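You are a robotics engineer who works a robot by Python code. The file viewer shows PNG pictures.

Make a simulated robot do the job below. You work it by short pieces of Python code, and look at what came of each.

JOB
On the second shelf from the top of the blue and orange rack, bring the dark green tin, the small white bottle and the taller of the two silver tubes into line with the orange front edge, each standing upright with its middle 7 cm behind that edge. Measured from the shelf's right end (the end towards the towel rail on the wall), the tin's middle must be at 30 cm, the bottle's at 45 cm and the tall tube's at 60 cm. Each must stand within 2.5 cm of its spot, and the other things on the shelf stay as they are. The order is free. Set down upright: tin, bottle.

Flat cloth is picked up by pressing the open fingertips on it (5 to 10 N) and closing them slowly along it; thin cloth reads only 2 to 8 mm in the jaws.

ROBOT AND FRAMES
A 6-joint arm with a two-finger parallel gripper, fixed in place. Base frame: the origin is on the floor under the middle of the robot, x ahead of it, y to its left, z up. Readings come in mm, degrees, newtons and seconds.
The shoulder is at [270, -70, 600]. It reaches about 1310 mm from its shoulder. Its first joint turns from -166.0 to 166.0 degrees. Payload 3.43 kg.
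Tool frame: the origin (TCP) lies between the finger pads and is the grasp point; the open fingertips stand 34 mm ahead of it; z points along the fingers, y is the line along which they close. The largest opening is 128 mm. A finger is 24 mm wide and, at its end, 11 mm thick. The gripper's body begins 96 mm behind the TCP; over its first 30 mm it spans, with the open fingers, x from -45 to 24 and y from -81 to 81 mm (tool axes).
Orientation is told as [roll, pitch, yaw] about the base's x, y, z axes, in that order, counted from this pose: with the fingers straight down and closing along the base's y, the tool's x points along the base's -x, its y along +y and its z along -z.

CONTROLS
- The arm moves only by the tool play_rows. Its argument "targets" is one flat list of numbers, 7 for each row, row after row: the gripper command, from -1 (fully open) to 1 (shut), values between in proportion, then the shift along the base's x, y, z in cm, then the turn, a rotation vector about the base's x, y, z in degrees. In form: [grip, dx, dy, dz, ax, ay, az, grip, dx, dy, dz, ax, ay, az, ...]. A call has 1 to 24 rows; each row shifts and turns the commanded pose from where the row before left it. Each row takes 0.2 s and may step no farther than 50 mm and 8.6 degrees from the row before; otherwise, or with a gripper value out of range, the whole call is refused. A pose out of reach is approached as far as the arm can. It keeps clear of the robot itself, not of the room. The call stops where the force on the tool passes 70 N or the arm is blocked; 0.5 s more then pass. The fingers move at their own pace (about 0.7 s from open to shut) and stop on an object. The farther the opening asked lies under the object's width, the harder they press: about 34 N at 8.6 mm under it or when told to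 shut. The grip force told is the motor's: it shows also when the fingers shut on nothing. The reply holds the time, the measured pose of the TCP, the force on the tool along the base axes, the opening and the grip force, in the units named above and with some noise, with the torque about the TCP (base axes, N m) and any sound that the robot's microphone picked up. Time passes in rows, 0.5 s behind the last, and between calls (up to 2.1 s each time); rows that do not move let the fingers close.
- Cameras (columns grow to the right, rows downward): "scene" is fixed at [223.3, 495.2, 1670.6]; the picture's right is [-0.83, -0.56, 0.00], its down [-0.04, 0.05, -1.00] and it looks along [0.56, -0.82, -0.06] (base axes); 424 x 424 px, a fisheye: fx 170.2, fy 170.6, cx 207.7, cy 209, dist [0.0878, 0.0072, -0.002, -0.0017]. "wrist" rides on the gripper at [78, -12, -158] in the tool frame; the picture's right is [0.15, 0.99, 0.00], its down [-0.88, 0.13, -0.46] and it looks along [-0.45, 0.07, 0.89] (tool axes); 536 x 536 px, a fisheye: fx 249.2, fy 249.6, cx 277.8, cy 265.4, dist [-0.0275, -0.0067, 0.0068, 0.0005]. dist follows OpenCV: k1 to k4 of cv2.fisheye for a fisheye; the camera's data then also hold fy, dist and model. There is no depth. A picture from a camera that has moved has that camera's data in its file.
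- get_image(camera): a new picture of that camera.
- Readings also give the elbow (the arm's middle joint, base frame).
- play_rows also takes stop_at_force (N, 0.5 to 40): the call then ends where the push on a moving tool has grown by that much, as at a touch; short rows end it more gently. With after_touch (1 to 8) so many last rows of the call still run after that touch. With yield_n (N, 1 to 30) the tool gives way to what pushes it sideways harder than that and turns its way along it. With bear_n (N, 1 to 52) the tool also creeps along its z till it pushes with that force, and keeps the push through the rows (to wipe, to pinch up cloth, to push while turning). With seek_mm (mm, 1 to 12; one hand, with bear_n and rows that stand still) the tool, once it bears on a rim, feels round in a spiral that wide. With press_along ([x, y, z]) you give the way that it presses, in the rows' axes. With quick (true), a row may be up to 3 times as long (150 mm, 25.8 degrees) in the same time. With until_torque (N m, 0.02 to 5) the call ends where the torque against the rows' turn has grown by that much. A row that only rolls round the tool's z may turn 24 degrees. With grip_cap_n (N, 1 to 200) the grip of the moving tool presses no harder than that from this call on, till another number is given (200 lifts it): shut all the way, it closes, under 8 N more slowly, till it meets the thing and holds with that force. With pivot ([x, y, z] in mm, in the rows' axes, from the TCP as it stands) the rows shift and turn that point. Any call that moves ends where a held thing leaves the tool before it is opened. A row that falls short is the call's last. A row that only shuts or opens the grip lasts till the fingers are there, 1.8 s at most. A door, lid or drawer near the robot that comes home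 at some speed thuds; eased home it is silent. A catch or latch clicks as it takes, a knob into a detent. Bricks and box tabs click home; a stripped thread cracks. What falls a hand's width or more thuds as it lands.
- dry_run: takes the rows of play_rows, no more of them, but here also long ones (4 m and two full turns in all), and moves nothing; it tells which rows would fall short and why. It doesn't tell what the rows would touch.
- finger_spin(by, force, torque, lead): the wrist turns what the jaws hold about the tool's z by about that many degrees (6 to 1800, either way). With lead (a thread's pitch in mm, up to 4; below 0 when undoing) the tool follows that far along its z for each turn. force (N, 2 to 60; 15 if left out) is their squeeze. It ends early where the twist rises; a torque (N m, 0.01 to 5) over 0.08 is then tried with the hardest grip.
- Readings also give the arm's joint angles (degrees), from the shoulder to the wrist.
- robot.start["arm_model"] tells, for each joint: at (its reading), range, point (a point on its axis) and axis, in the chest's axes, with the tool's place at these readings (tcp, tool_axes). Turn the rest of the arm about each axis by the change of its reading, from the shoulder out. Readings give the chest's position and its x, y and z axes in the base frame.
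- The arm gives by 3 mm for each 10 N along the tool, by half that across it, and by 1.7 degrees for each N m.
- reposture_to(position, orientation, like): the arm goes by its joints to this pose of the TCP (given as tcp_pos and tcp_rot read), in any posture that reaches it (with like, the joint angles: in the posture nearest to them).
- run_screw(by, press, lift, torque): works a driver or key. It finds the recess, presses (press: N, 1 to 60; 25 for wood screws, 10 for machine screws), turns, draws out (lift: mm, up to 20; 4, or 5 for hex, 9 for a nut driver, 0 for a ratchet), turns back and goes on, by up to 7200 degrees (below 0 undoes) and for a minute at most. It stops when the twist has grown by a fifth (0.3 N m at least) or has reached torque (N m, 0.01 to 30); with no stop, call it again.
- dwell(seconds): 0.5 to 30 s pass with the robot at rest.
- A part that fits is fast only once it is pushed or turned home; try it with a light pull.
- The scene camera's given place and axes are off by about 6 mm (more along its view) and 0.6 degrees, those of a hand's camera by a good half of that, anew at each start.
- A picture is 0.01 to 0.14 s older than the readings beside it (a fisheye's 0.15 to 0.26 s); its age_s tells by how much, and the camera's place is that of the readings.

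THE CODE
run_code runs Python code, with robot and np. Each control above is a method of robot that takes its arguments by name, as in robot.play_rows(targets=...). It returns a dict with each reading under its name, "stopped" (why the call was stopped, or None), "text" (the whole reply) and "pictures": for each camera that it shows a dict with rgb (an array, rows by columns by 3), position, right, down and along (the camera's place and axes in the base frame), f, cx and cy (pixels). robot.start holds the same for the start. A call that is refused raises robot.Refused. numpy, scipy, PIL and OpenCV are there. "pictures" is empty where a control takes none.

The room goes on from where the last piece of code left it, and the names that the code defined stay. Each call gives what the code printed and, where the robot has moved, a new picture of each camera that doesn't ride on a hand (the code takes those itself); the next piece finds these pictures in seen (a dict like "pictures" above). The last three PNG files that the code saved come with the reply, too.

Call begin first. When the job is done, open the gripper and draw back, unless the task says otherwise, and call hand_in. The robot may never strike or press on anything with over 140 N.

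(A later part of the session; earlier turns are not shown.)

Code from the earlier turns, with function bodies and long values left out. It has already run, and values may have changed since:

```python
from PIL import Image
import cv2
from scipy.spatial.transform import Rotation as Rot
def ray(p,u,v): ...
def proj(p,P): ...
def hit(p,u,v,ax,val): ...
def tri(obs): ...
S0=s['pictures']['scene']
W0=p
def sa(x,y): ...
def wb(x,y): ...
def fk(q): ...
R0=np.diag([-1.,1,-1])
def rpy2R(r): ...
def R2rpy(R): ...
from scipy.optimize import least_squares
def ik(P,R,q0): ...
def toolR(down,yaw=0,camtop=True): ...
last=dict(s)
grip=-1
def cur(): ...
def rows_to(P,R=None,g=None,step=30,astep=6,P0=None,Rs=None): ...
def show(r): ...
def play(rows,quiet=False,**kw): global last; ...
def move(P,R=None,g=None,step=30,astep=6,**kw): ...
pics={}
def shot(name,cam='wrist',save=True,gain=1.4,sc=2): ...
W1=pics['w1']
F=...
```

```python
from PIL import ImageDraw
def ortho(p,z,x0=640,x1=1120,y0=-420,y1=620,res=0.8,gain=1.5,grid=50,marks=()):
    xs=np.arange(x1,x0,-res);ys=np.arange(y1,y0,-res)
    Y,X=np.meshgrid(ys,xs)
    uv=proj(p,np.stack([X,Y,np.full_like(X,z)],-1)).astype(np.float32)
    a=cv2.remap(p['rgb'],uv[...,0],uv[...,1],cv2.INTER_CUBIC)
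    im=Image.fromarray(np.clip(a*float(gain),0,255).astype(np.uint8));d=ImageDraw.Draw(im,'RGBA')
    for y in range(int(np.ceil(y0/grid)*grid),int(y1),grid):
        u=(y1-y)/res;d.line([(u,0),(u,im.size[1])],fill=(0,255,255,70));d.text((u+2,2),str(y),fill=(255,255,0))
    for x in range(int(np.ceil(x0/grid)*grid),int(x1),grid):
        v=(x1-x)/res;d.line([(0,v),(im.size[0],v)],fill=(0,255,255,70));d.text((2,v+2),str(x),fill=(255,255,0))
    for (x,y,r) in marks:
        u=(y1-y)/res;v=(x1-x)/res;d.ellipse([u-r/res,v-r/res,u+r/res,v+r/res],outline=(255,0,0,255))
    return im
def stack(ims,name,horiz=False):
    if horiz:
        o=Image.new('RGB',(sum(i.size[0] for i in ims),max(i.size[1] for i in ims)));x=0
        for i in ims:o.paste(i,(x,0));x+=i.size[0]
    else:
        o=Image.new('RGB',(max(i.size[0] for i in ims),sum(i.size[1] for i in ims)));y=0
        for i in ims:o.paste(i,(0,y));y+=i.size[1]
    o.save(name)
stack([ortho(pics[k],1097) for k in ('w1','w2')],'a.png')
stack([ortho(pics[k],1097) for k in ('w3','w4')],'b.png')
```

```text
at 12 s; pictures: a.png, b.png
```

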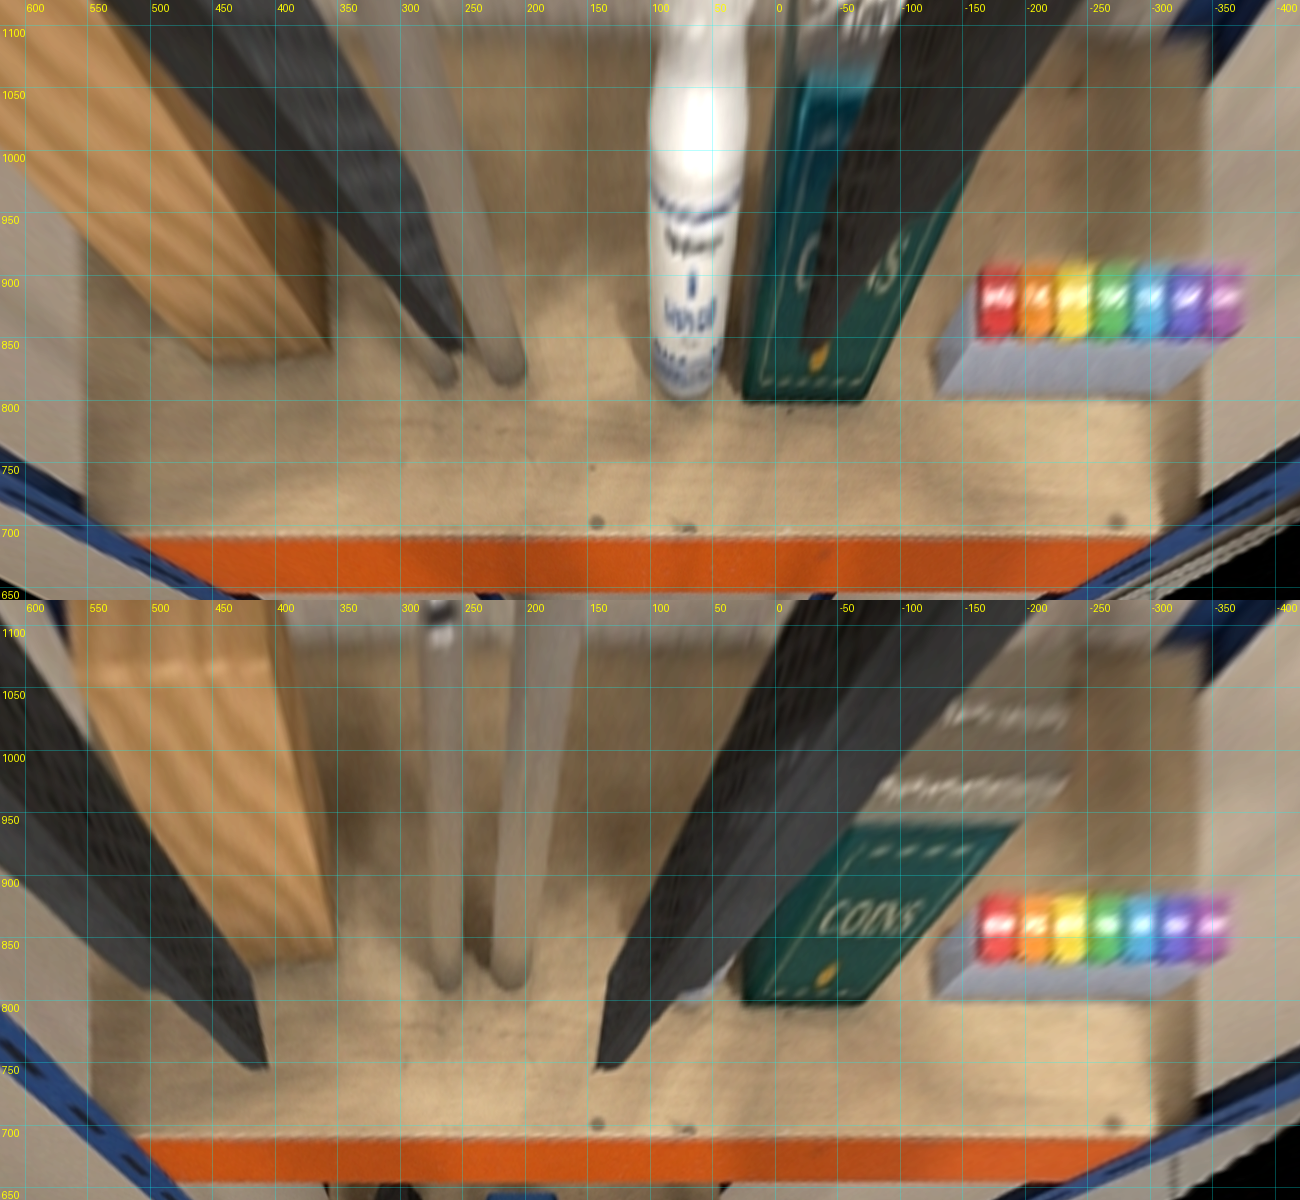

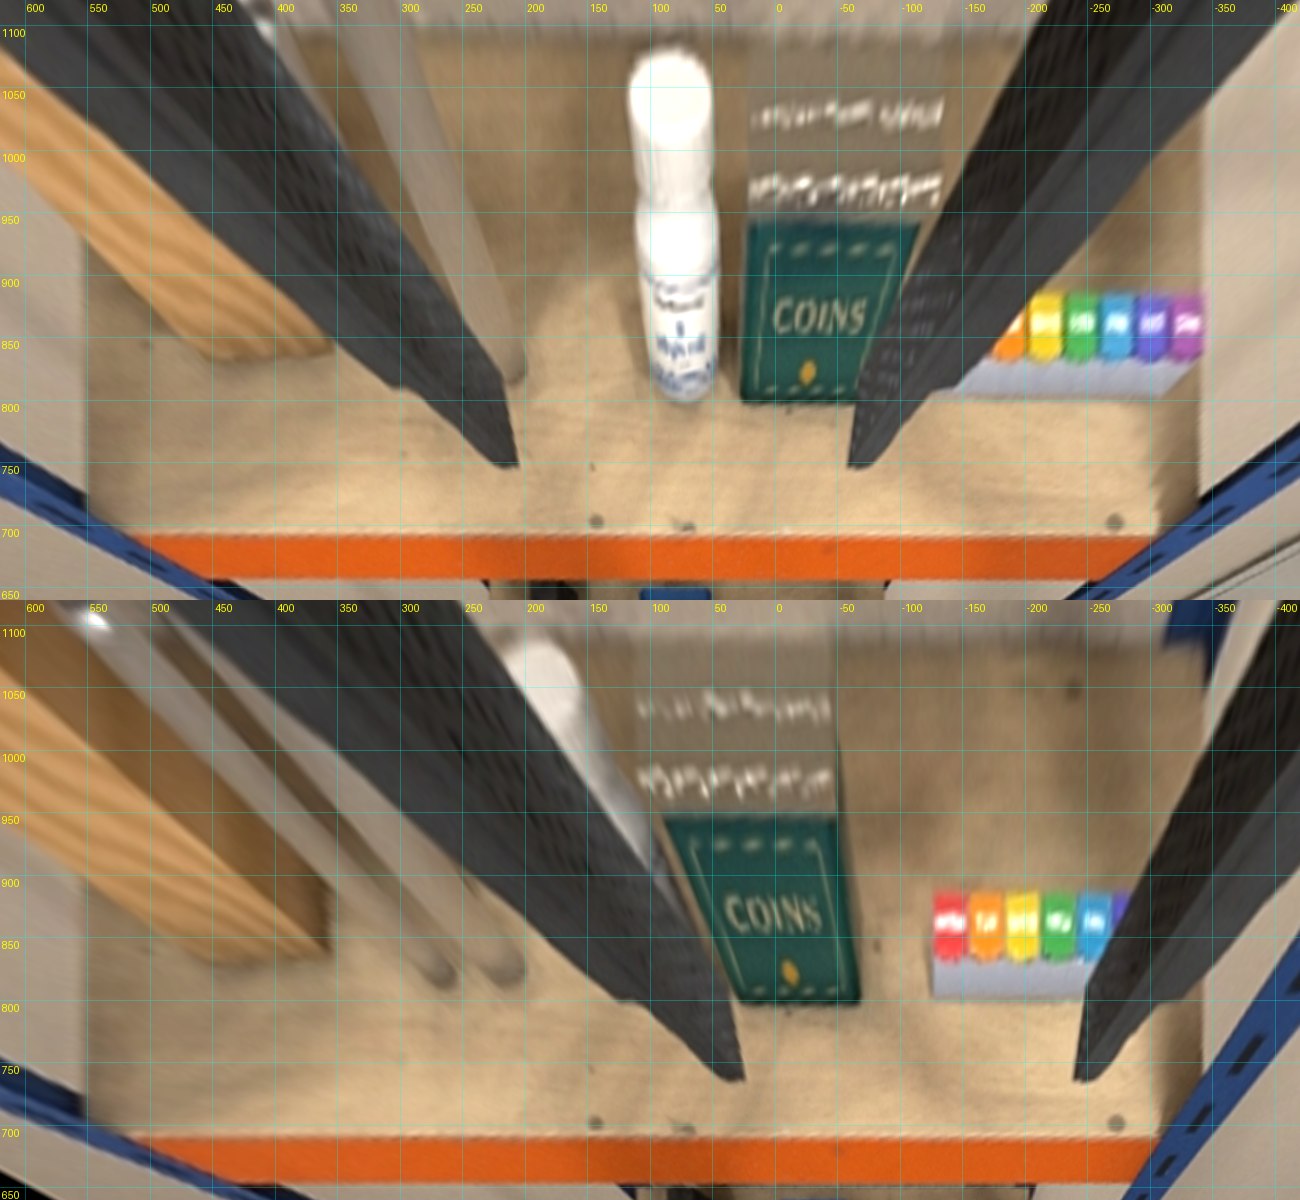

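```python
poses={}
def shot2(n,**kw):
    global last
    last=robot.dwell(seconds=0.6)
    p=robot.get_image(camera='wrist')['pictures']['wrist'];pics[n]=p;poses[n]=(cur(),last['opening'])
    return p
def view(p,c=None,half=134,size=1072,gain=1.3,pts=(),lines=()):
    # upright crop (turned by 180 degrees)
    if c is None: c=(268,268);half=268
    sc=size/(2*half)
    M=np.array([[-sc,0,size/2+sc*c[0]],[0,-sc,size/2+sc*c[1]]])
    a=cv2.warpAffine(p['rgb'],M,(size,size),flags=cv2.INTER_CUBIC)
    a=np.clip(a*float(gain),0,255).astype(np.uint8).copy()
    for L in lines:
        uv=proj(p,np.array(L));q=(uv@M[:,:2].T+M[:,2])
        cv2.polylines(a,[np.round(q*16).astype(np.int32)],False,(255,0,0),1,cv2.LINE_AA,4)
    for P in pts:
        q=M@np.r_[proj(p,P),1];cv2.circle(a,(int(q[0]),int(q[1])),3,(255,0,0),-1)
    return Image.fromarray(a)
for n,P,dn in [('w5',[690,-20,1230],30),('w6',[700,75,1220],25),('w7',[700,215,1240],20)]:
    R=toolR(dn,0,False)
    q,e=ik(np.array(P),R,last['joint angles']);print(q,e,fk(q)[2][3])
    move(P,R)
    view(shot2(n),(268,240),180).save(n+'.png')
```

```text
[-14.  -27.6   0.   95.4 -15.1  54.   16.1] 3.4986782884978264e-13 [  51.4 -125.4 1129. ]
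{'time': 13.2, 'tcp_pos': [691.6, -21.7, 1229.2], 'tcp_rot': [0.2, -60.0, -0.8], 'force': [0.1, -0.4, -0.1], 'torque': [0.0, -0.02, -0.01], 'opening': 127.9, 'grasp_force': 0.1, 'joint angles': [-14.2, -27.5, 0.0, 95.0, -15.7, 54.4, 16.9], 'stopped': None}
  > joints allow a turn about the tool's z of: [150.0, -190.0]
[-35.8 -25.2   0.   97.9 -40.4  54.8  43.1] 7.626531635673432e-14 [ 105.7 -189.3 1138.2]
{'time': 15.0, 'tcp_pos': [699.4, 73.7, 1220.8], 'tcp_rot': [-0.9, -64.9, 1.1], 'force': [0.8, -0.2, 0.4], 'torque': [0.02, 0.02, 0.0], 'opening': 127.9, 'grasp_force': 0.1, 'joint angles': [-35.8, -25.2, 0.0, 97.5, -40.3, 55.2, 42.3], 'stopped': None}
  > joints allow a turn about the tool's z of: [130.0, -210.0]
[-55.8 -16.2   0.   92.1 -59.4  64.7  62.6] 2.5744758865171986e-13 [ 204.9 -167.3 1163.3]
{'time': 17.0, 'tcp_pos': [699.9, 216.7, 1238.7], 'tcp_rot': [0.5, -69.9, -1.0], 'force': [0.1, -0.9, 0.7], 'torque': [-0.03, -0.03, 0.01], 'opening': 127.9, 'grasp_force': 0.1, 'joint angles': [-56.3, -16.0, 0.0, 91.7, -59.6, 65.5, 63.1], 'stopped': None}
  > joints allow a turn about the tool's z of: [110.0, -230.0]
at 18 s; pictures: scene, w5.png, w6.png, w7.png
```

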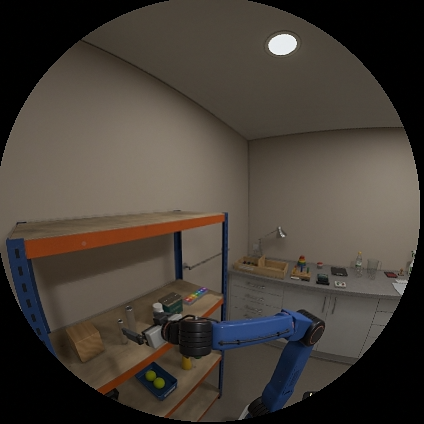

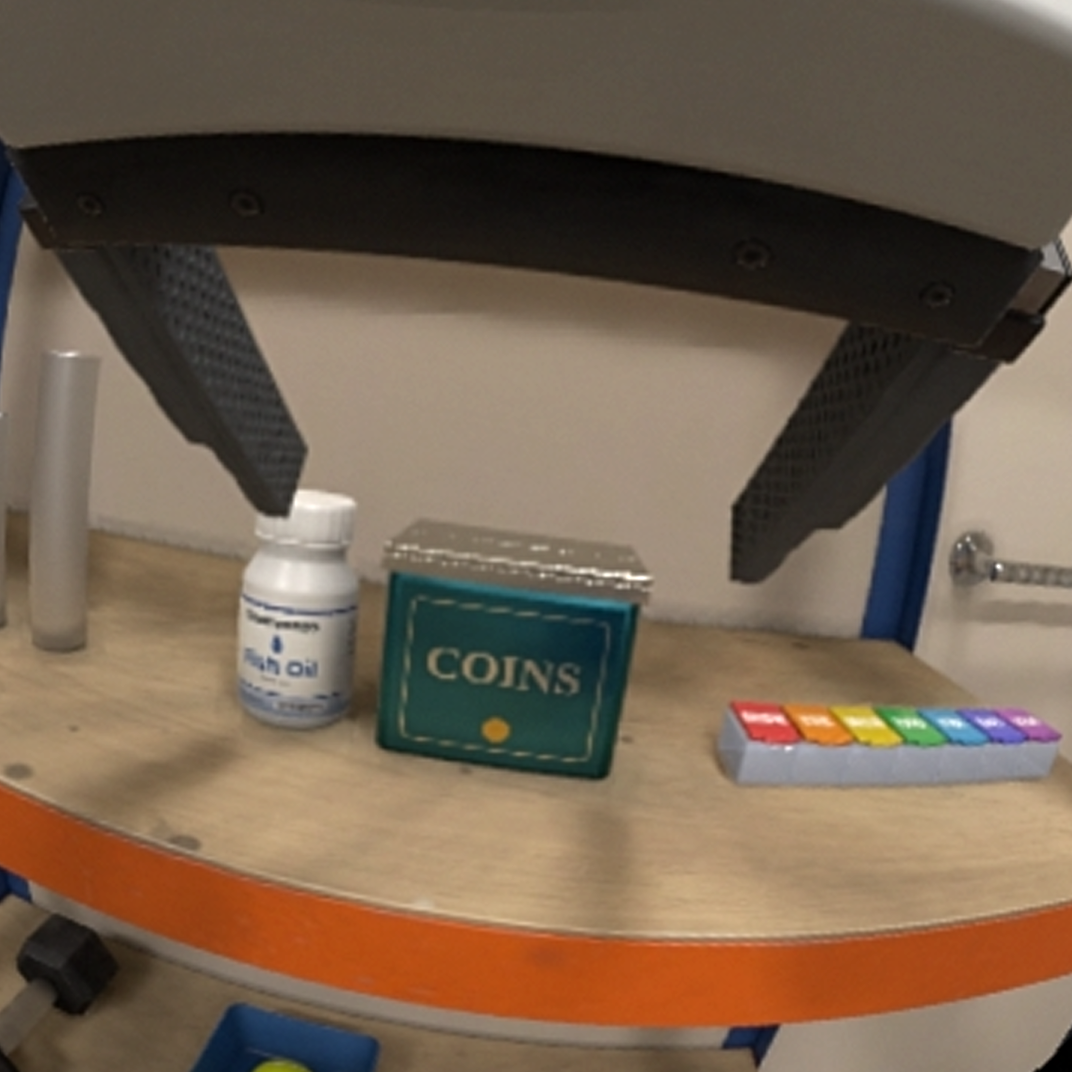

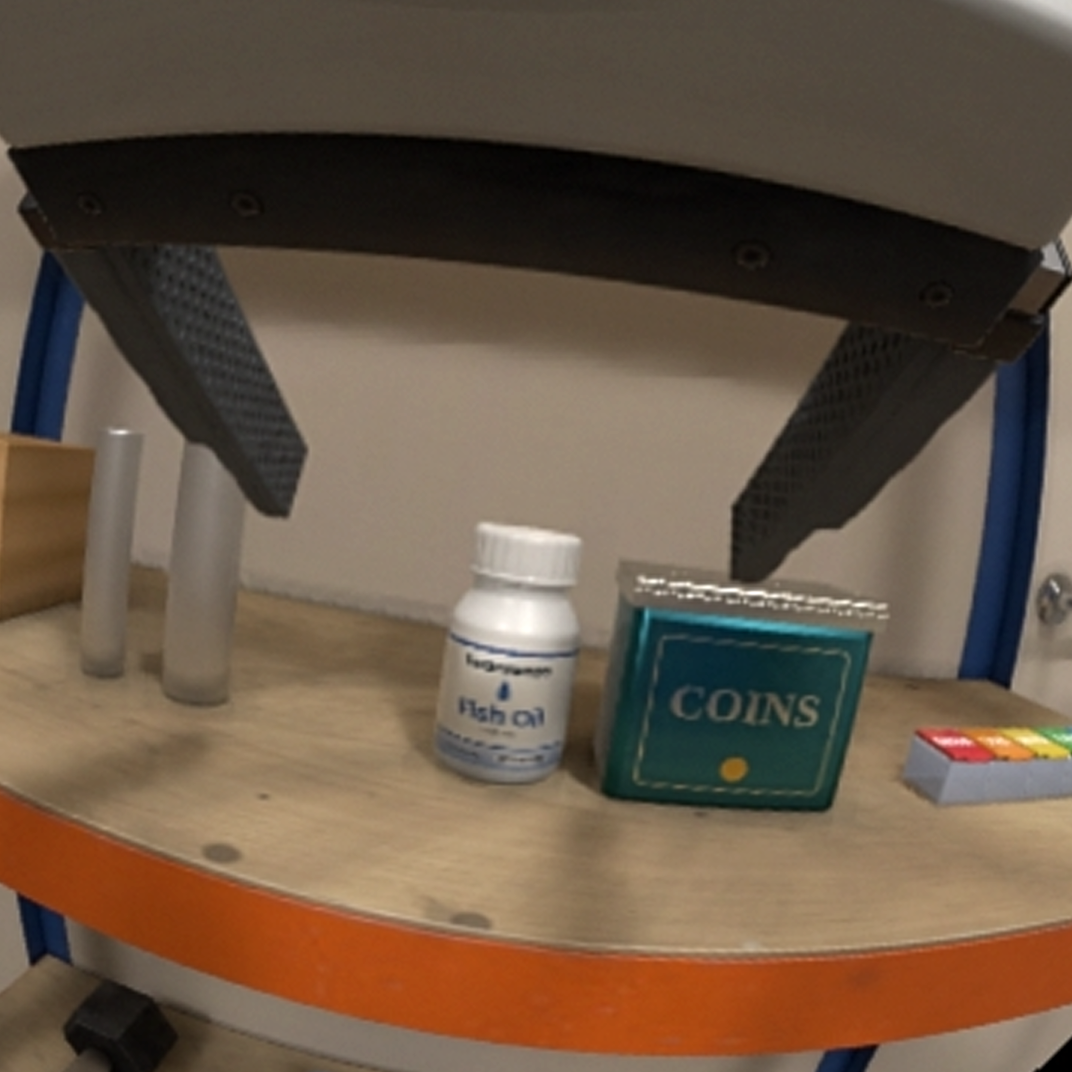

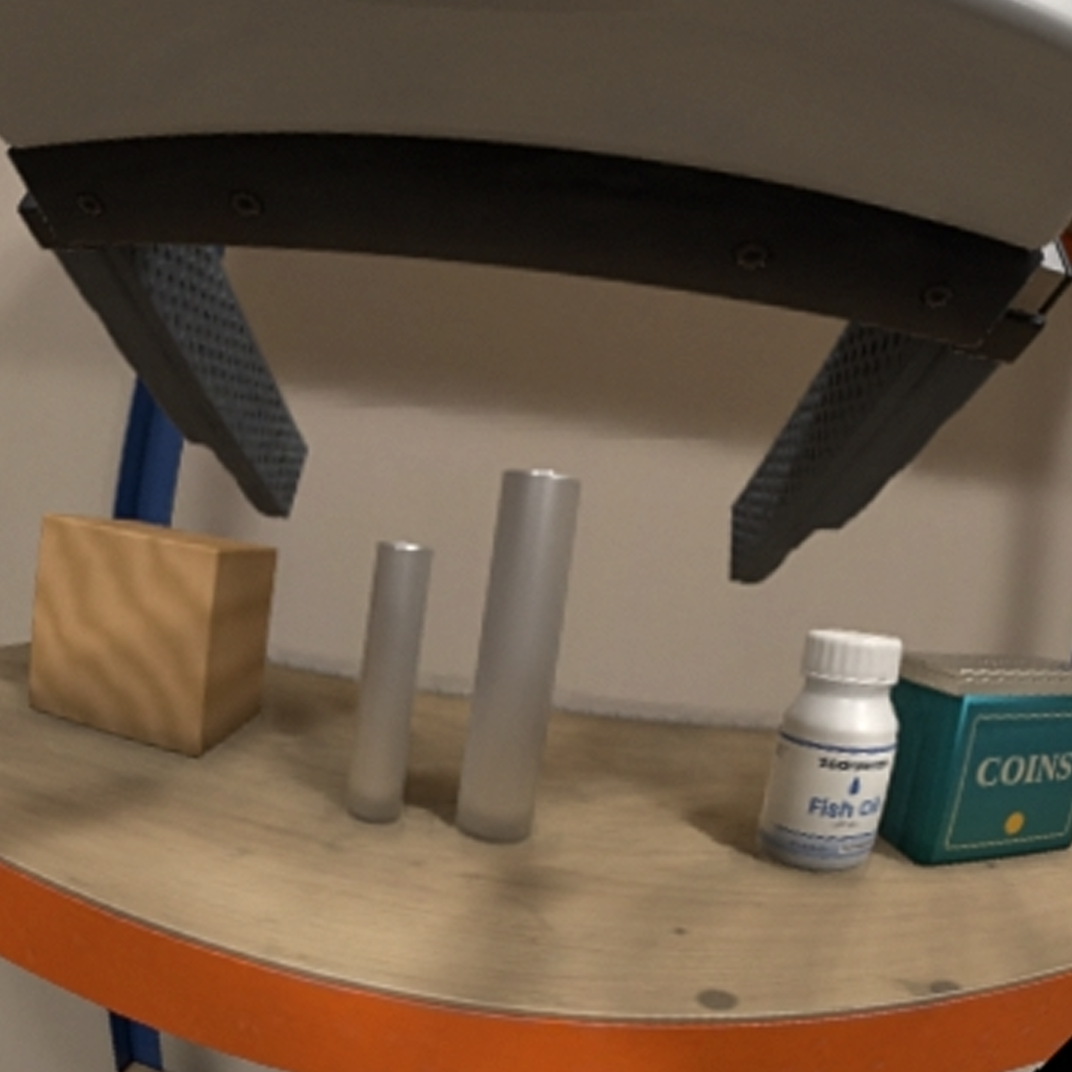

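```python
def vw(X,Y,c=(268,240),half=180,size=1072):
    sc=size/(2*half);return c[0]+(size/2-X)/sc,c[1]+(size/2-Y)/sc
OB={n:{k:wb(*v) for k,v in o.items()} for n,o in F.items() if n in('knotR','knotM','knotN','edgeRtop','edgeRbot','edgeLtop','edgeLbot','ball1','ball2','tindot','knot3')}
for n,o in {'knotM':dict(w5=(17,771),w6=(221,853),w7=(717,999)),'knotN':dict(w5=(184,843),w6=(469,920),w7=(943,987)),'tindot':dict(w5=(496,730),w6=(733,769),w7=(1014,823)),'dot':dict(w6=(263,796),w7=(680,931)),'drop':dict(w5=(277,644),w6=(504,691),w7=(854,786))}.items():
    OB.setdefault(n,{}).update({k:vw(*v) for k,v in o.items()})
# nominal mount
Ct=np.array([78,-12,-158.])
P_,R_=poses['w7'][0];p=pics['w7']
Rc=np.c_[p['right'],p['down'],p['along']]
print(R_.T@(p['position']-P_),np.round(R_.T@Rc,4).tolist())
Mt=R0.T@np.c_[W0['right'],W0['down'],W0['along']]
Mt=np.mean([poses[k][0][1].T@np.c_[pics[k]['right'],pics[k]['down'],pics[k]['along']] for k in poses],0)
def corr(p,m,e=np.zeros(6)):
    Rc=np.c_[p['right'],p['down'],p['along']]
    q=dict(p);q['position']=p['position']+Rc@m[:3]+e[:3]
    R2=Rot.from_rotvec(e[3:],degrees=True).as_matrix()@Rc@Rot.from_rotvec(m[3:],degrees=True).as_matrix()
    q['right'],q['down'],q['along']=R2.T
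    return q
toolcam=dict(p);toolcam['position']=Ct;toolcam['right'],toolcam['down'],toolcam['along']=Mt.T
tips=[((12,64,34),vw(287,517)),((-12,64,34),vw(307,447)),((12,-64,34),vw(731,579)),((-12,-64,34),vw(733,506))]
for X,uv in tips: print(proj(toolcam,X),np.array(uv))
def bundle(usetips=True):
    vs=sorted({k for o in OB.values() for k in o});ns=list(OB)
    X0=np.array([tri([(pics[k],*v) for k,v in OB[n].items()])[0] for n in ns])
    def f(x):
        m=x[:6];E=x[6:6+6*len(vs)].reshape(-1,6);X=x[6+6*len(vs):].reshape(-1,3)
        cs={k:corr(pics[k],m,E[i]) for i,k in enumerate(vs)}
        r=[m[:3]/3,m[3:]/.35,(E[:,:3]/.7).ravel(),(E[:,3:]/.12).ravel()]
        for j,n in enumerate(ns):
            for k,v in OB[n].items(): r.append((proj(cs[k],X[j])-v)/.5)
        if usetips:
            tc=corr(toolcam,m)
            for Xt,uv in tips: r.append((proj(tc,Xt)-uv)/1.0)
        return np.concatenate(r)
    r=least_squares(f,np.r_[np.zeros(6+6*len(vs)),X0.ravel()],loss='soft_l1')
    x=r.x;m=x[:6];E=x[6:6+6*len(vs)].reshape(-1,6);X=x[6+6*len(vs):].reshape(-1,3)
    print('mount',np.round(m,2).tolist(),'rms',np.sqrt(np.mean(r.fun**2)))
    for n,a in zip(ns,X):print(n,a,end='; ')
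    print()
    return m,{k:corr(pics[k],m,E[i]) for i,k in enumerate(vs)}
bundle(False)
mnt,cams=bundle(True)
for X,uv in tips: print(proj(corr(toolcam,mnt),X)-uv)
```

```text
[  77.4   -8.7 -157.9] [[0.1449, -0.8803, -0.4517], [0.9894, 0.1279, 0.0678], [-0.002, -0.4568, 0.8896]]
[354.  242.3] [351.6 246.4]
[347.  266.9] [344.9 269.9]
[203.7 221.5] [202.5 225.6]
[202.9 247.8] [201.8 250.1]
mount [0.31, -0.54, -5.65, 0.34, -0.25, -0.1] rms 0.517290603197431
knotR [ 694.3 -274.9 1099.3]; knotM [ 694.1  140.8 1098.4]; knotN [ 690.    67.6 1098.1]; edgeRtop [ 684.7 -309.6 1096.3]; edgeRbot [ 684.  -311.8 1058.1]; edgeLtop [ 687.   514.7 1093.9]; edgeLbot [ 687.6  519.5 1053.2]; ball1 [840.6 118.5 637.9]; ball2 [917.2 118.6 637.1]; tindot [ 786.   -22.5 1117. ]; knot3 [ 773.  -127.5  601.9]; dot [ 737.6  144.3 1098.4]; drop [ 784.8   70.5 1138.7]; 
mount [2.64, -1.46, -4.3, 0.28, -0.27, -0.13] rms 0.534149176148489
knotR [ 695.2 -272.8 1098.1]; knotM [ 695.1  142.9 1097.2]; knotN [ 690.9   69.8 1096.9]; edgeRtop [ 685.6 -307.5 1095.1]; edgeRbot [ 685.  -309.8 1057. ]; edgeLtop [ 688.1  517.3 1092.2]; edgeLbot [ 688.7  522.  1051.6]; ball1 [842.4 120.5 636. ]; ball2 [918.9 120.6 635.7]; tindot [ 786.9  -20.3 1115.9]; knot3 [ 774.4 -125.7  600.6]; dot [ 738.7  146.4 1097.2]; drop [ 785.7   72.6 1137.6]; 
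[-0.7 -0.7]
[-0.8 -0. ]
[ 0.9 -0.4]
[0.8 0.8]
at 18 s; pictures: none, as the robot has not moved
```

```python
for k in poses:
    P_,R_=poses[k][0];print(R_.T@(pics[k]['position']-P_))
Ct=np.array([77.5,-8.8,-158.]);toolcam['position']=Ct
mnt,cams=bundle(True)
for X,uv in tips: print(proj(corr(toolcam,mnt),X)-uv)
def fitcyl(obs,x0):
    # obs: (cam,u,v,side)  vertical cylinder tangent rays
    def f(x):
        r=[]
        for p,u,v in obs:
            d=ray(p,u,v)[:2];d/=np.linalg.norm(d);o=x[:2]-p['position'][:2]
            r.append(abs(d[0]*o[1]-d[1]*o[0])-x[2])
        return r
    r=least_squares(f,x0);return r.x,r.fun
def O(k,*pts): return [(cams[k],*vw(*q)) for q in pts]
print('tall',fitcyl(O('w5',(41,360),(98,360),(31,630),(86,630))+O('w6',(163,680),(229,685),(243,520),(174,520))+O('w7',(502,480),(579,485),(459,810),(532,820)),[820,213,15]))
print('short',fitcyl(O('w6',(102,437),(142,437),(82,660),(124,665))+O('w7',(377,550),(432,553),(348,800),(402,805)),[820,263,11]))
print('bottle',fitcyl(O('w5',(241,600),(358,610),(238,690),(351,700))+O('w6',(450,635),(579,655),(436,740),(565,750))+O('w7',(780,735),(897,745),(760,835),(874,845)),[820,73,25]))
print('cap',fitcyl(O('w5',(356,515))+O('w6',(476,535),(581,545))+O('w7',(807,645),(902,650)),[820,73,20]))
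print('talltop front',tri(O('w5',(68,353))+O('w7',(541,474))))
print('shorttop front',tri(O('w6',(122,432))+O('w7',(404,547))))
print('captop',tri(O('w6',(529,531))+O('w7',(855,638))+O('w5',(311,499))))
print('tin lid FR',tri(O('w5',(652,577))+O('w6',(889,607))))
print('tin lid FL',tri(O('w5',(384,547))+O('w6',(636,580))+O('w7',(964,679))))
print('tin lid BL',tri(O('w5',(417,521))+O('w6',(620,562))))
for k,q in [('w5',(417,521)),('w5',(632,547)),('w5',(652,577)),('w5',(384,547)),('w6',(620,562))]:
    print(hit(cams[k],*vw(*q),2,1176))
stack([ortho(cams[k],1097,x0=650,x1=950,y0=-400,y1=400,res=.65) for k in ('w5','w6','w7')],'a.png')
```

```text
[  79.6  -11.  -159.1]
[  77.5   -8.8 -158.5]
[  77.4   -8.7 -157.9]
mount [-0.21, -2.23, -4.65, 0.3, -0.31, -0.14] rms 0.5329665783688888
knotR [ 694.8 -276.  1097.9]; knotM [ 695.   139.8 1096.7]; knotN [ 690.7   66.7 1096.5]; edgeRtop [ 685.2 -310.7 1094.9]; edgeRbot [ 684.5 -313.  1056.8]; edgeLtop [ 688.2  514.6 1091.5]; edgeLbot [ 688.8  519.2 1050.8]; ball1 [842.3 117.2 635.2]; ball2 [918.8 117.2 635. ]; tindot [ 786.7  -23.5 1115.5]; knot3 [ 774.  -129.1  600.3]; dot [ 738.5  143.2 1096.7]; drop [ 785.5   69.5 1137.2]; 
[-0.7 -0.7]
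[-0.9 -0.1]
[ 0.8 -0.5]
[0.7 0.8]
tall (array([816. , 208.9,  15.5]), array([ 0.4, -0.8,  0.1,  0.3, -0.4,  0.6,  0.3, -0. ,  0.3, -0.4, -0.4,
       -0.1]))
short (array([812.3, 259. ,  10.6]), array([-1.1, -0.8,  0.1, -0.1,  0.5,  0.1,  0.4,  0.8]))
bottle (array([810.2,  68.7,  26.1]), array([ 0.2, -0.3,  0.1, -0.4, -0.2,  0.2, -0.2,  1. ,  0.3, -0.3, -0.1,
       -0.2]))
cap (array([810.6,  68.9,  20.9]), array([ 0.2,  0. , -0.3, -0. ,  0.1]))
talltop front (array([ 813.9,  209.6, 1246.8]), [array([-0. , -0.1]), array([-0. ,  0.1])])
shorttop front (array([ 813.2,  259.8, 1210.7]), [array([ 0. , -0.2]), array([-0. ,  0.2])])
captop (array([ 812.3,   68.8, 1195.2]), [array([-0.4, -0.7]), array([0.1, 0.4]), array([0.3, 0.3])])
tin lid FR (array([ 783.9,  -74.7, 1186.5]), [array([-0. , -0.5]), array([0.1, 0.4])])
tin lid FL (array([ 782.2,   27.8, 1184.6]), [array([ 0.2, -0.5]), array([-0.1, -1.2]), array([-0. ,  1.5])])
tin lid BL (array([ 852.2,   27.7, 1185.6]), [array([-0. , -0.3]), array([0. , 0.3])])
[ 916.9   38.7 1176. ]
[ 925.4  -83.5 1176. ]
[ 841.9  -84.1 1176. ]
[ 828.5   37.4 1176. ]
[ 954.1   16.9 1176. ]
at 18 s; pictures: a.png
```

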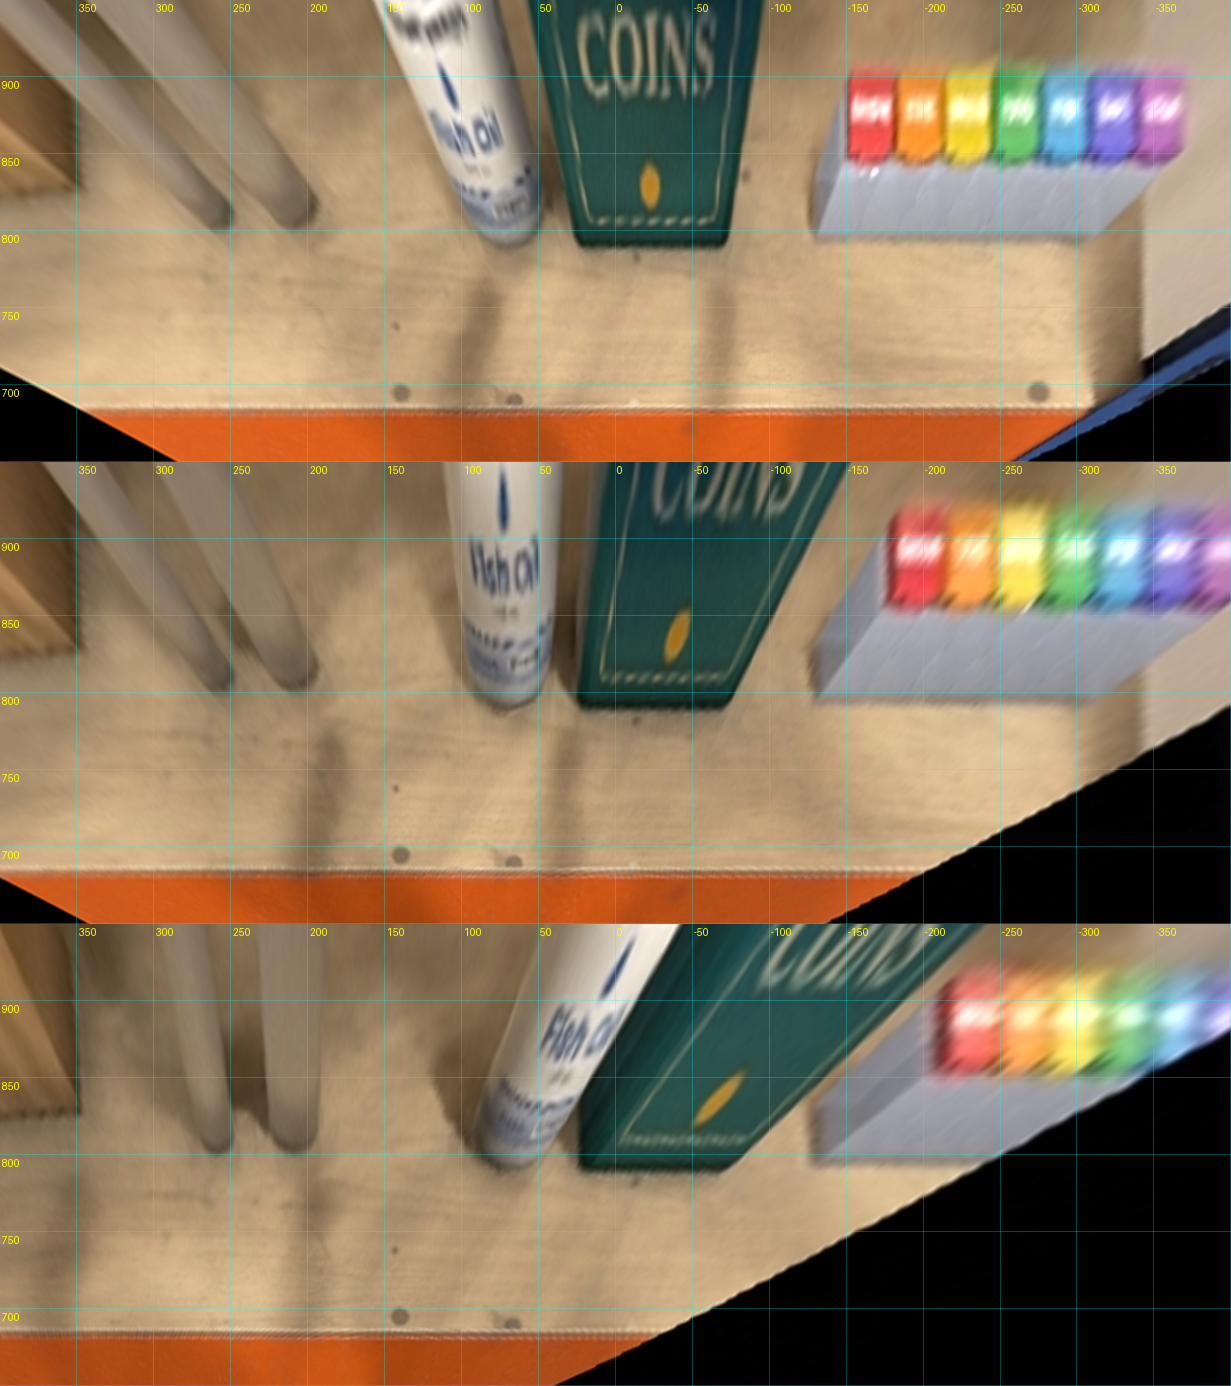

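```python
A=[]
for i in range(8):
    r=robot.dwell(seconds=0.5)
    g=robot.get_image(camera='wrist');p=g['pictures']['wrist']
    Rr=rpy2R(r['tcp_rot'])
    print(r['tcp_pos'],r['tcp_rot'],p['position'],Rr.T@(p['position']-r['tcp_pos']),fk(r['joint angles'])[0],r['force'])
    A.append(r['tcp_pos'])
print(np.mean(A,0),g['text'],g['taken'])
```

```text
[700.0, 216.4, 1238.5] [0.6, -69.9, -0.9] [ 525.1  208.8 1220. ] [  77.4   -8.7 -157.9] [ 699.3  216.9 1240.8] [0.4, -0.5, 0.0]
[700.0, 216.4, 1238.5] [0.6, -69.9, -0.9] [ 525.1  208.8 1220. ] [  77.4   -8.7 -157.9] [ 699.3  216.9 1240.8] [-0.1, -0.2, 0.3]
[700.0, 216.4, 1238.5] [0.6, -69.9, -0.9] [ 525.1  208.8 1220. ] [  77.4   -8.7 -157.9] [ 699.3  216.9 1240.8] [0.1, -0.1, -0.4]
[700.0, 216.4, 1238.5] [0.6, -69.9, -0.9] [ 525.1  208.8 1220. ] [  77.4   -8.7 -157.9] [ 699.3  216.9 1240.8] [-0.5, 1.0, 0.1]
[700.0, 216.4, 1238.5] [0.6, -69.9, -0.9] [ 525.1  208.8 1220. ] [  77.4   -8.7 -157.9] [ 699.3  216.9 1240.8] [-0.4, -0.2, -0.1]
[700.0, 216.4, 1238.5] [0.6, -69.9, -0.9] [ 525.1  208.8 1220. ] [  77.4   -8.7 -157.9] [ 699.3  216.9 1240.8] [-0.1, 0.6, 0.1]
[700.0, 216.4, 1238.5] [0.6, -69.9, -0.9] [ 525.1  208.8 1220. ] [  77.4   -8.7 -157.9] [ 699.3  216.9 1240.8] [-1.4, -0.6, 0.7]
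[700.0, 216.4, 1238.5] [0.6, -69.9, -0.9] [ 525.1  208.8 1220. ] [  77.4   -8.7 -157.9] [ 699.3  216.9 1240.8] [0.2, -0.1, -0.4]
[ 700.   216.4 1238.5] taken
at 22 s; pictures: scene
```

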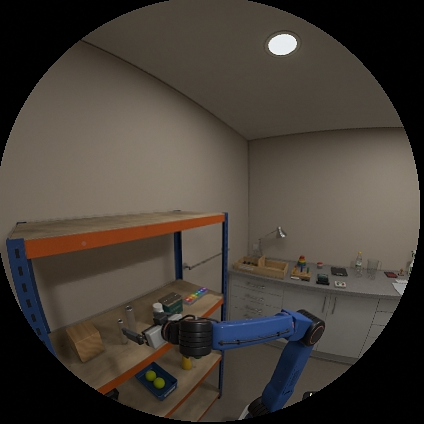

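```python
def gcmd(mm): return 1-2*mm/128
def setgrip(mm,n=5,**kw):
    global grip
    grip=gcmd(mm) if mm>0 else 1
    return play([[grip,0,0,0,0,0,0]]*n,**kw)
def cam(n): return corr(pics[n],mnt)
def circ(x,y,z,r): 
    t=np.linspace(0,2*np.pi,40);return np.c_[x+r*np.cos(t),y+r*np.sin(t),np.full(40,z)]
setgrip(45)
RT=toolR(20,0,False)
move([755,209,1230],RT,step=15)
shot2('t1')
print(cur()[0],R2rpy(cur()[1]),np.round(cur()[1],3).tolist())
view(cam('t1'),(268,230),120,lines=[circ(815.5,209,1247,15.5),circ(815.5,209,1097,15.5),circ(812.5,259.3,1211,11),circ(812.5,259.3,1097,11)]).save('a.png')
```

```text
{'time': 23.4, 'tcp_pos': [699.5, 216.7, 1238.8], 'tcp_rot': [0.8, -70.1, -1.0], 'force': [-0.8, -0.4, -0.1], 'torque': [0.04, -0.01, 0.0], 'opening': 44.7, 'grasp_force': 0.0, 'joint angles': [-56.3, -16.1, 0.0, 91.9, -60.0, 65.1, 63.3], 'stopped': None}
  > mean force: [-0.13, 0.12, 0.14]
  > joints allow a turn about the tool's z of: [110.0, -230.0]
{'time': 24.7, 'tcp_pos': [755.4, 207.5, 1231.5], 'tcp_rot': [-0.1, -70.1, 0.2], 'force': [-1.0, 0.1, -0.1], 'torque': [0.01, 0.03, 0.01], 'opening': 44.7, 'grasp_force': 0.0, 'joint angles': [-48.2, -13.8, 0.0, 91.0, -56.1, 57.5, 59.3], 'stopped': None}
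  > joints allow a turn about the tool's z of: [110.0, -230.0]
[ 755.2  207.6 1231.3] [ -0.1 -70.1   0.2] [[-0.34, -0.002, 0.94], [-0.001, 1.0, 0.002], [-0.94, -0.001, -0.34]]
at 25 s; pictures: scene, a.png
```

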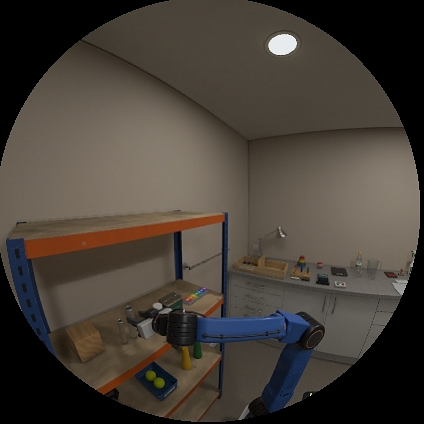

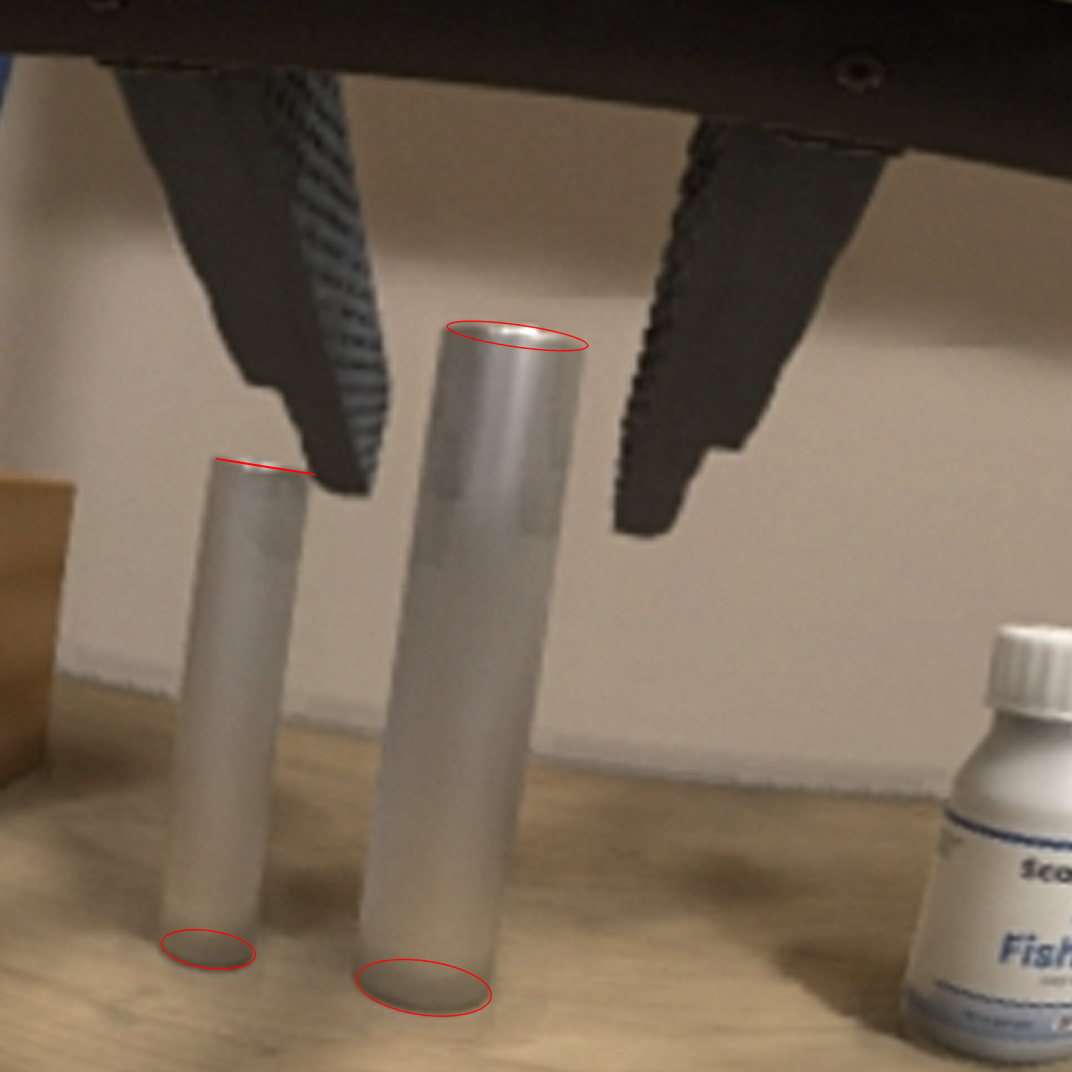

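```python
move([770,209.5,1237],RT,step=10)
move([814,209.5,1233],RT,step=8,stop_at_force=4)
shot2('t2')
print(cur()[0],R2rpy(cur()[1]))
view(cam('t2'),(268,220),140,lines=[circ(815.5,209,1247,15.5),circ(815.5,209,1097,15.5),circ(812.5,259.3,1211,11),circ(812.5,259.3,1097,11)]).save('a.png')
```

```text
{'time': 26.1, 'tcp_pos': [771.0, 210.7, 1236.8], 'tcp_rot': [-0.1, -70.0, 0.2], 'force': [0.4, -0.1, 0.4], 'torque': [0.0, 0.03, 0.0], 'opening': 44.7, 'grasp_force': 0.2, 'joint angles': [-46.8, -12.5, 0.0, 89.3, -55.1, 56.7, 58.0], 'stopped': None}
  > joints allow a turn about the tool's z of: [110.0, -230.0]
{'time': 28.2, 'tcp_pos': [813.1, 207.7, 1232.5], 'tcp_rot': [-0.2, -70.1, 0.3], 'force': [0.2, 1.1, -0.4], 'torque': [0.01, -0.03, 0.01], 'opening': 44.7, 'grasp_force': 0.1, 'joint angles': [-42.4, -9.8, 0.0, 87.4, -52.8, 52.6, 55.7], 'stopped': None}
  > joints allow a turn about the tool's z of: [110.0, -220.0]
[ 813.   207.7 1232.5] [ -0.2 -70.1   0.3]
at 29 s; pictures: scene, a.png
```

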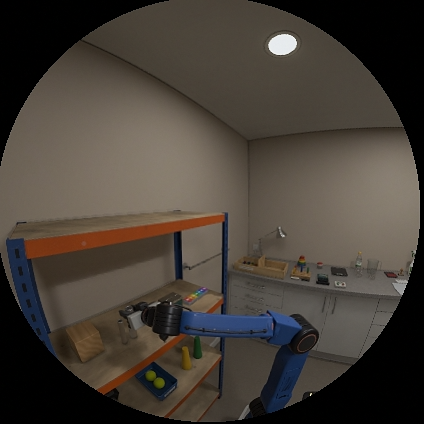

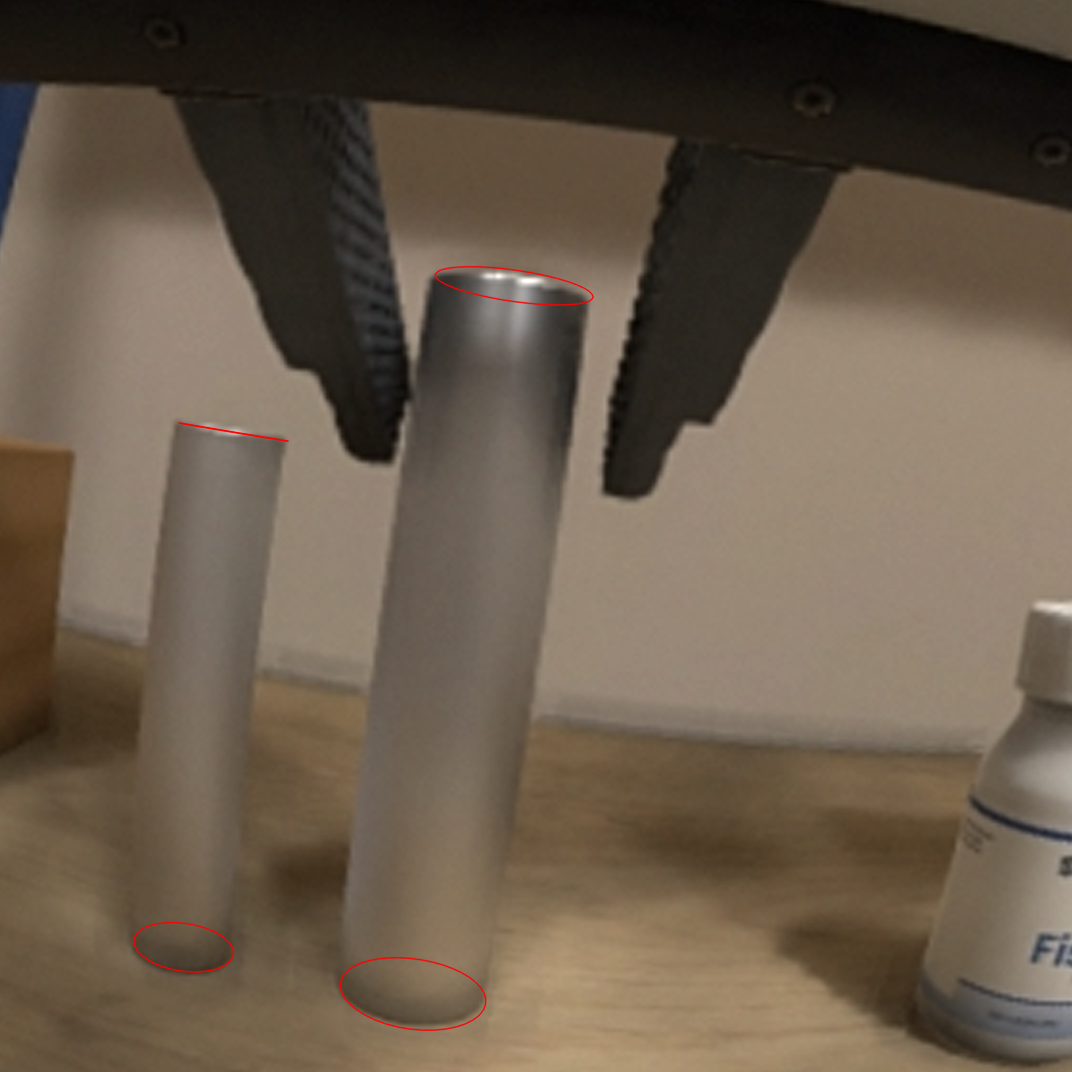

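```python
play([[grip,0,0.15,-0.2,0,0,0],[grip,0,0,0,0,0,0],[grip,0,0,0,0,0,0]])
setgrip(0,n=8,grip_cap_n=20)
shot2('t3');show(last)
view(cam('t3'),(268,220),140,lines=[circ(815.5,209,1247,15.5),circ(815.5,209,1097,15.5),circ(812.5,259.3,1211,11),circ(812.5,259.3,1097,11)]).save('a.png')
```

```text
{'time': 29.5, 'tcp_pos': [813.6, 209.4, 1231.4], 'tcp_rot': [-0.2, -70.1, 0.2], 'force': [0.7, -0.2, -0.1], 'torque': [0.02, -0.01, -0.03], 'opening': 44.7, 'grasp_force': 0.0, 'joint angles': [-42.5, -9.8, 0.0, 87.7, -53.1, 52.6, 56.1], 'stopped': None}
  > mean force: [0.03, -0.02, -0.28]
  > joints allow a turn about the tool's z of: [110.0, -220.0]
{'time': 31.9, 'tcp_pos': [813.8, 209.5, 1231.9], 'tcp_rot': [0.4, -70.2, -0.3], 'force': [0.9, 0.8, 2.0], 'torque': [0.03, -0.07, -0.05], 'opening': 30.8, 'grasp_force': 20.1, 'joint angles': [-42.5, -9.8, 0.0, 87.6, -53.0, 52.5, 56.1], 'stopped': None}
  > mean force: [0.48, 0.1, 1.77]
  > joints allow a turn about the tool's z of: [110.0, -220.0]
{'time': 32.5, 'tcp_pos': [813.8, 209.5, 1231.9], 'tcp_rot': [0.4, -70.2, -0.3], 'force': [1.3, 0.2, 2.8], 'torque': [0.05, -0.05, -0.01], 'opening': 30.8, 'grasp_force': 20.2, 'joint angles': [-42.5, -9.8, 0.0, 87.6, -53.0, 52.5, 56.1], 'stopped': None}
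  > mean force: [0.68, -0.16, 2.61]
at 33 s; pictures: scene, a.png
```

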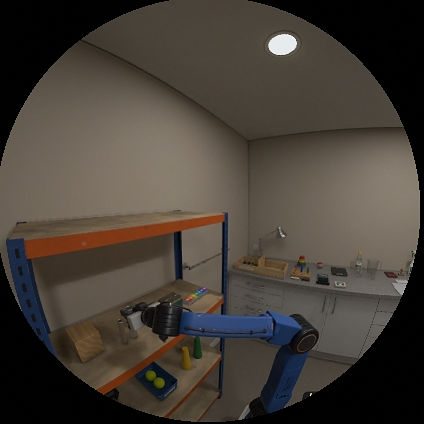

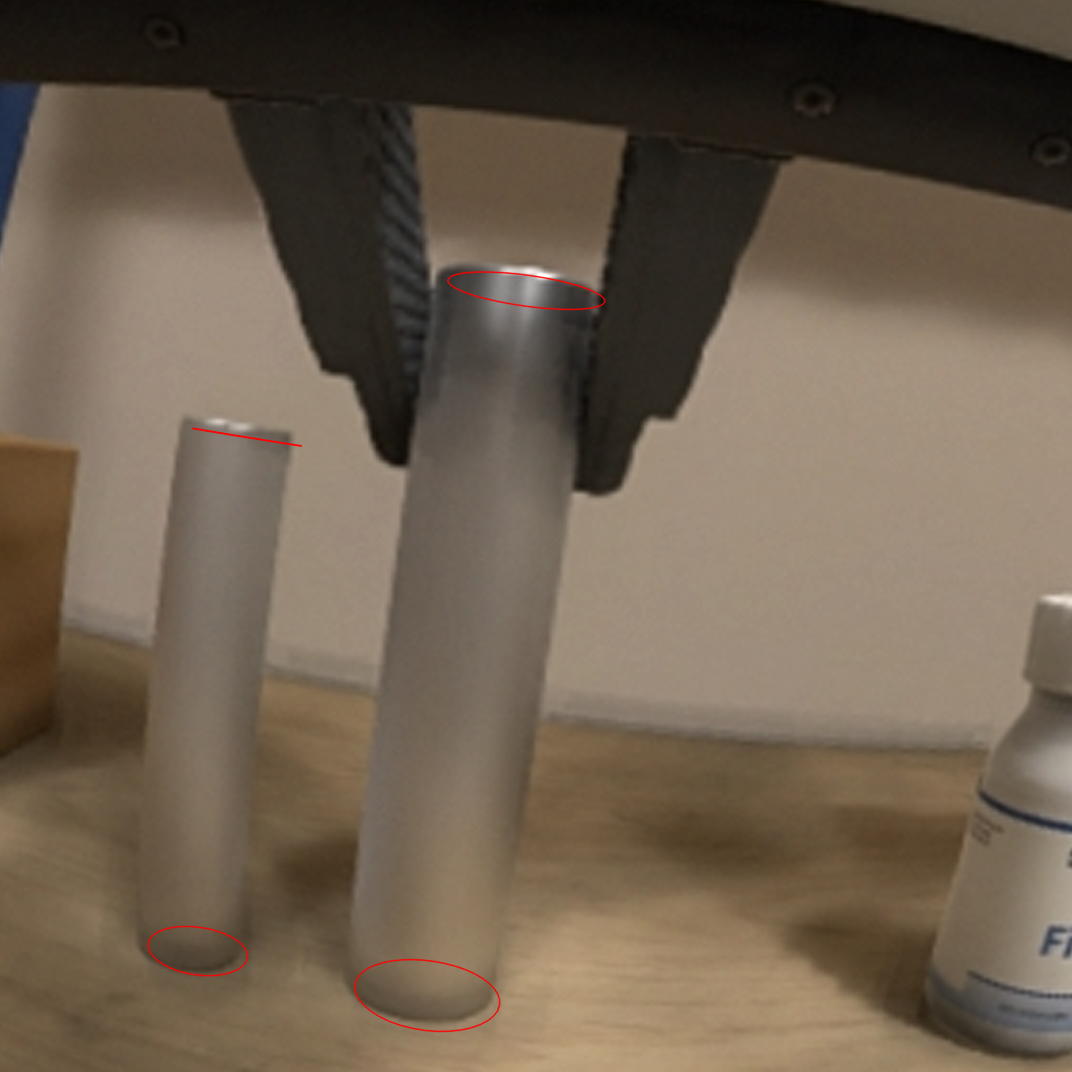

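```python
def rel(d,step=10,**kw):
    d=np.array(d,float);n=int(max(1,np.ceil(np.linalg.norm(d)/step)))
    return play([[grip,*(d/n/10),0,0,0]]*n,**kw)
rel([0,0,15],step=5)
last=robot.dwell(seconds=0.6);show(last)
rel([-58,0,0],step=10)
shot2('t4');show(last)
P,_=cur()
view(cam('t4'),(268,220),140,lines=[circ(P[0]+1.5,P[1],P[2]+15,15.5),circ(P[0]+1.5,P[1],P[2]-135,15.5),circ(812.5,259.3,1211,11),circ(812.5,259.3,1097,11)]).save('a.png')
```

```text
{'time': 33.4, 'tcp_pos': [813.0, 210.6, 1246.3], 'tcp_rot': [0.3, -69.9, -0.2], 'force': [0.7, 0.4, -0.1], 'torque': [0.02, 0.01, -0.01], 'opening': 30.8, 'grasp_force': 19.8, 'joint angles': [-42.5, -9.2, 0.0, 85.2, -51.7, 53.7, 54.2], 'stopped': None}
  > joints allow a turn about the tool's z of: [110.0, -220.0]
{'time': 34.0, 'tcp_pos': [813.0, 210.5, 1246.1], 'tcp_rot': [0.2, -70.0, -0.1], 'force': [-0.3, -0.6, -0.6], 'torque': [0.0, -0.02, 0.05], 'opening': 30.8, 'grasp_force': 19.9, 'joint angles': [-42.5, -9.2, 0.0, 85.3, -51.8, 53.7, 54.3], 'stopped': None}
  > mean force: [0.17, -0.06, -0.76]
{'time': 35.5, 'tcp_pos': [753.9, 210.3, 1246.4], 'tcp_rot': [0.4, -70.1, -0.2], 'force': [0.6, -0.2, -0.6], 'torque': [0.01, 0.01, 0.01], 'opening': 30.8, 'grasp_force': 20.2, 'joint angles': [-48.5, -13.3, 0.0, 88.7, -55.4, 58.7, 57.9], 'stopped': None}
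  > joints allow a turn about the tool's z of: [110.0, -230.0]
{'time': 36.1, 'tcp_pos': [755.6, 209.1, 1244.6], 'tcp_rot': [0.2, -70.0, -0.2], 'force': [0.1, 0.0, -0.7], 'torque': [-0.01, 0.01, 0.0], 'opening': 30.8, 'grasp_force': 19.7, 'joint angles': [-48.4, -13.2, 0.0, 88.7, -55.2, 58.7, 57.9], 'stopped': None}
  > mean force: [-0.23, 0.01, -0.41]
at 36 s; pictures: scene, a.png
```

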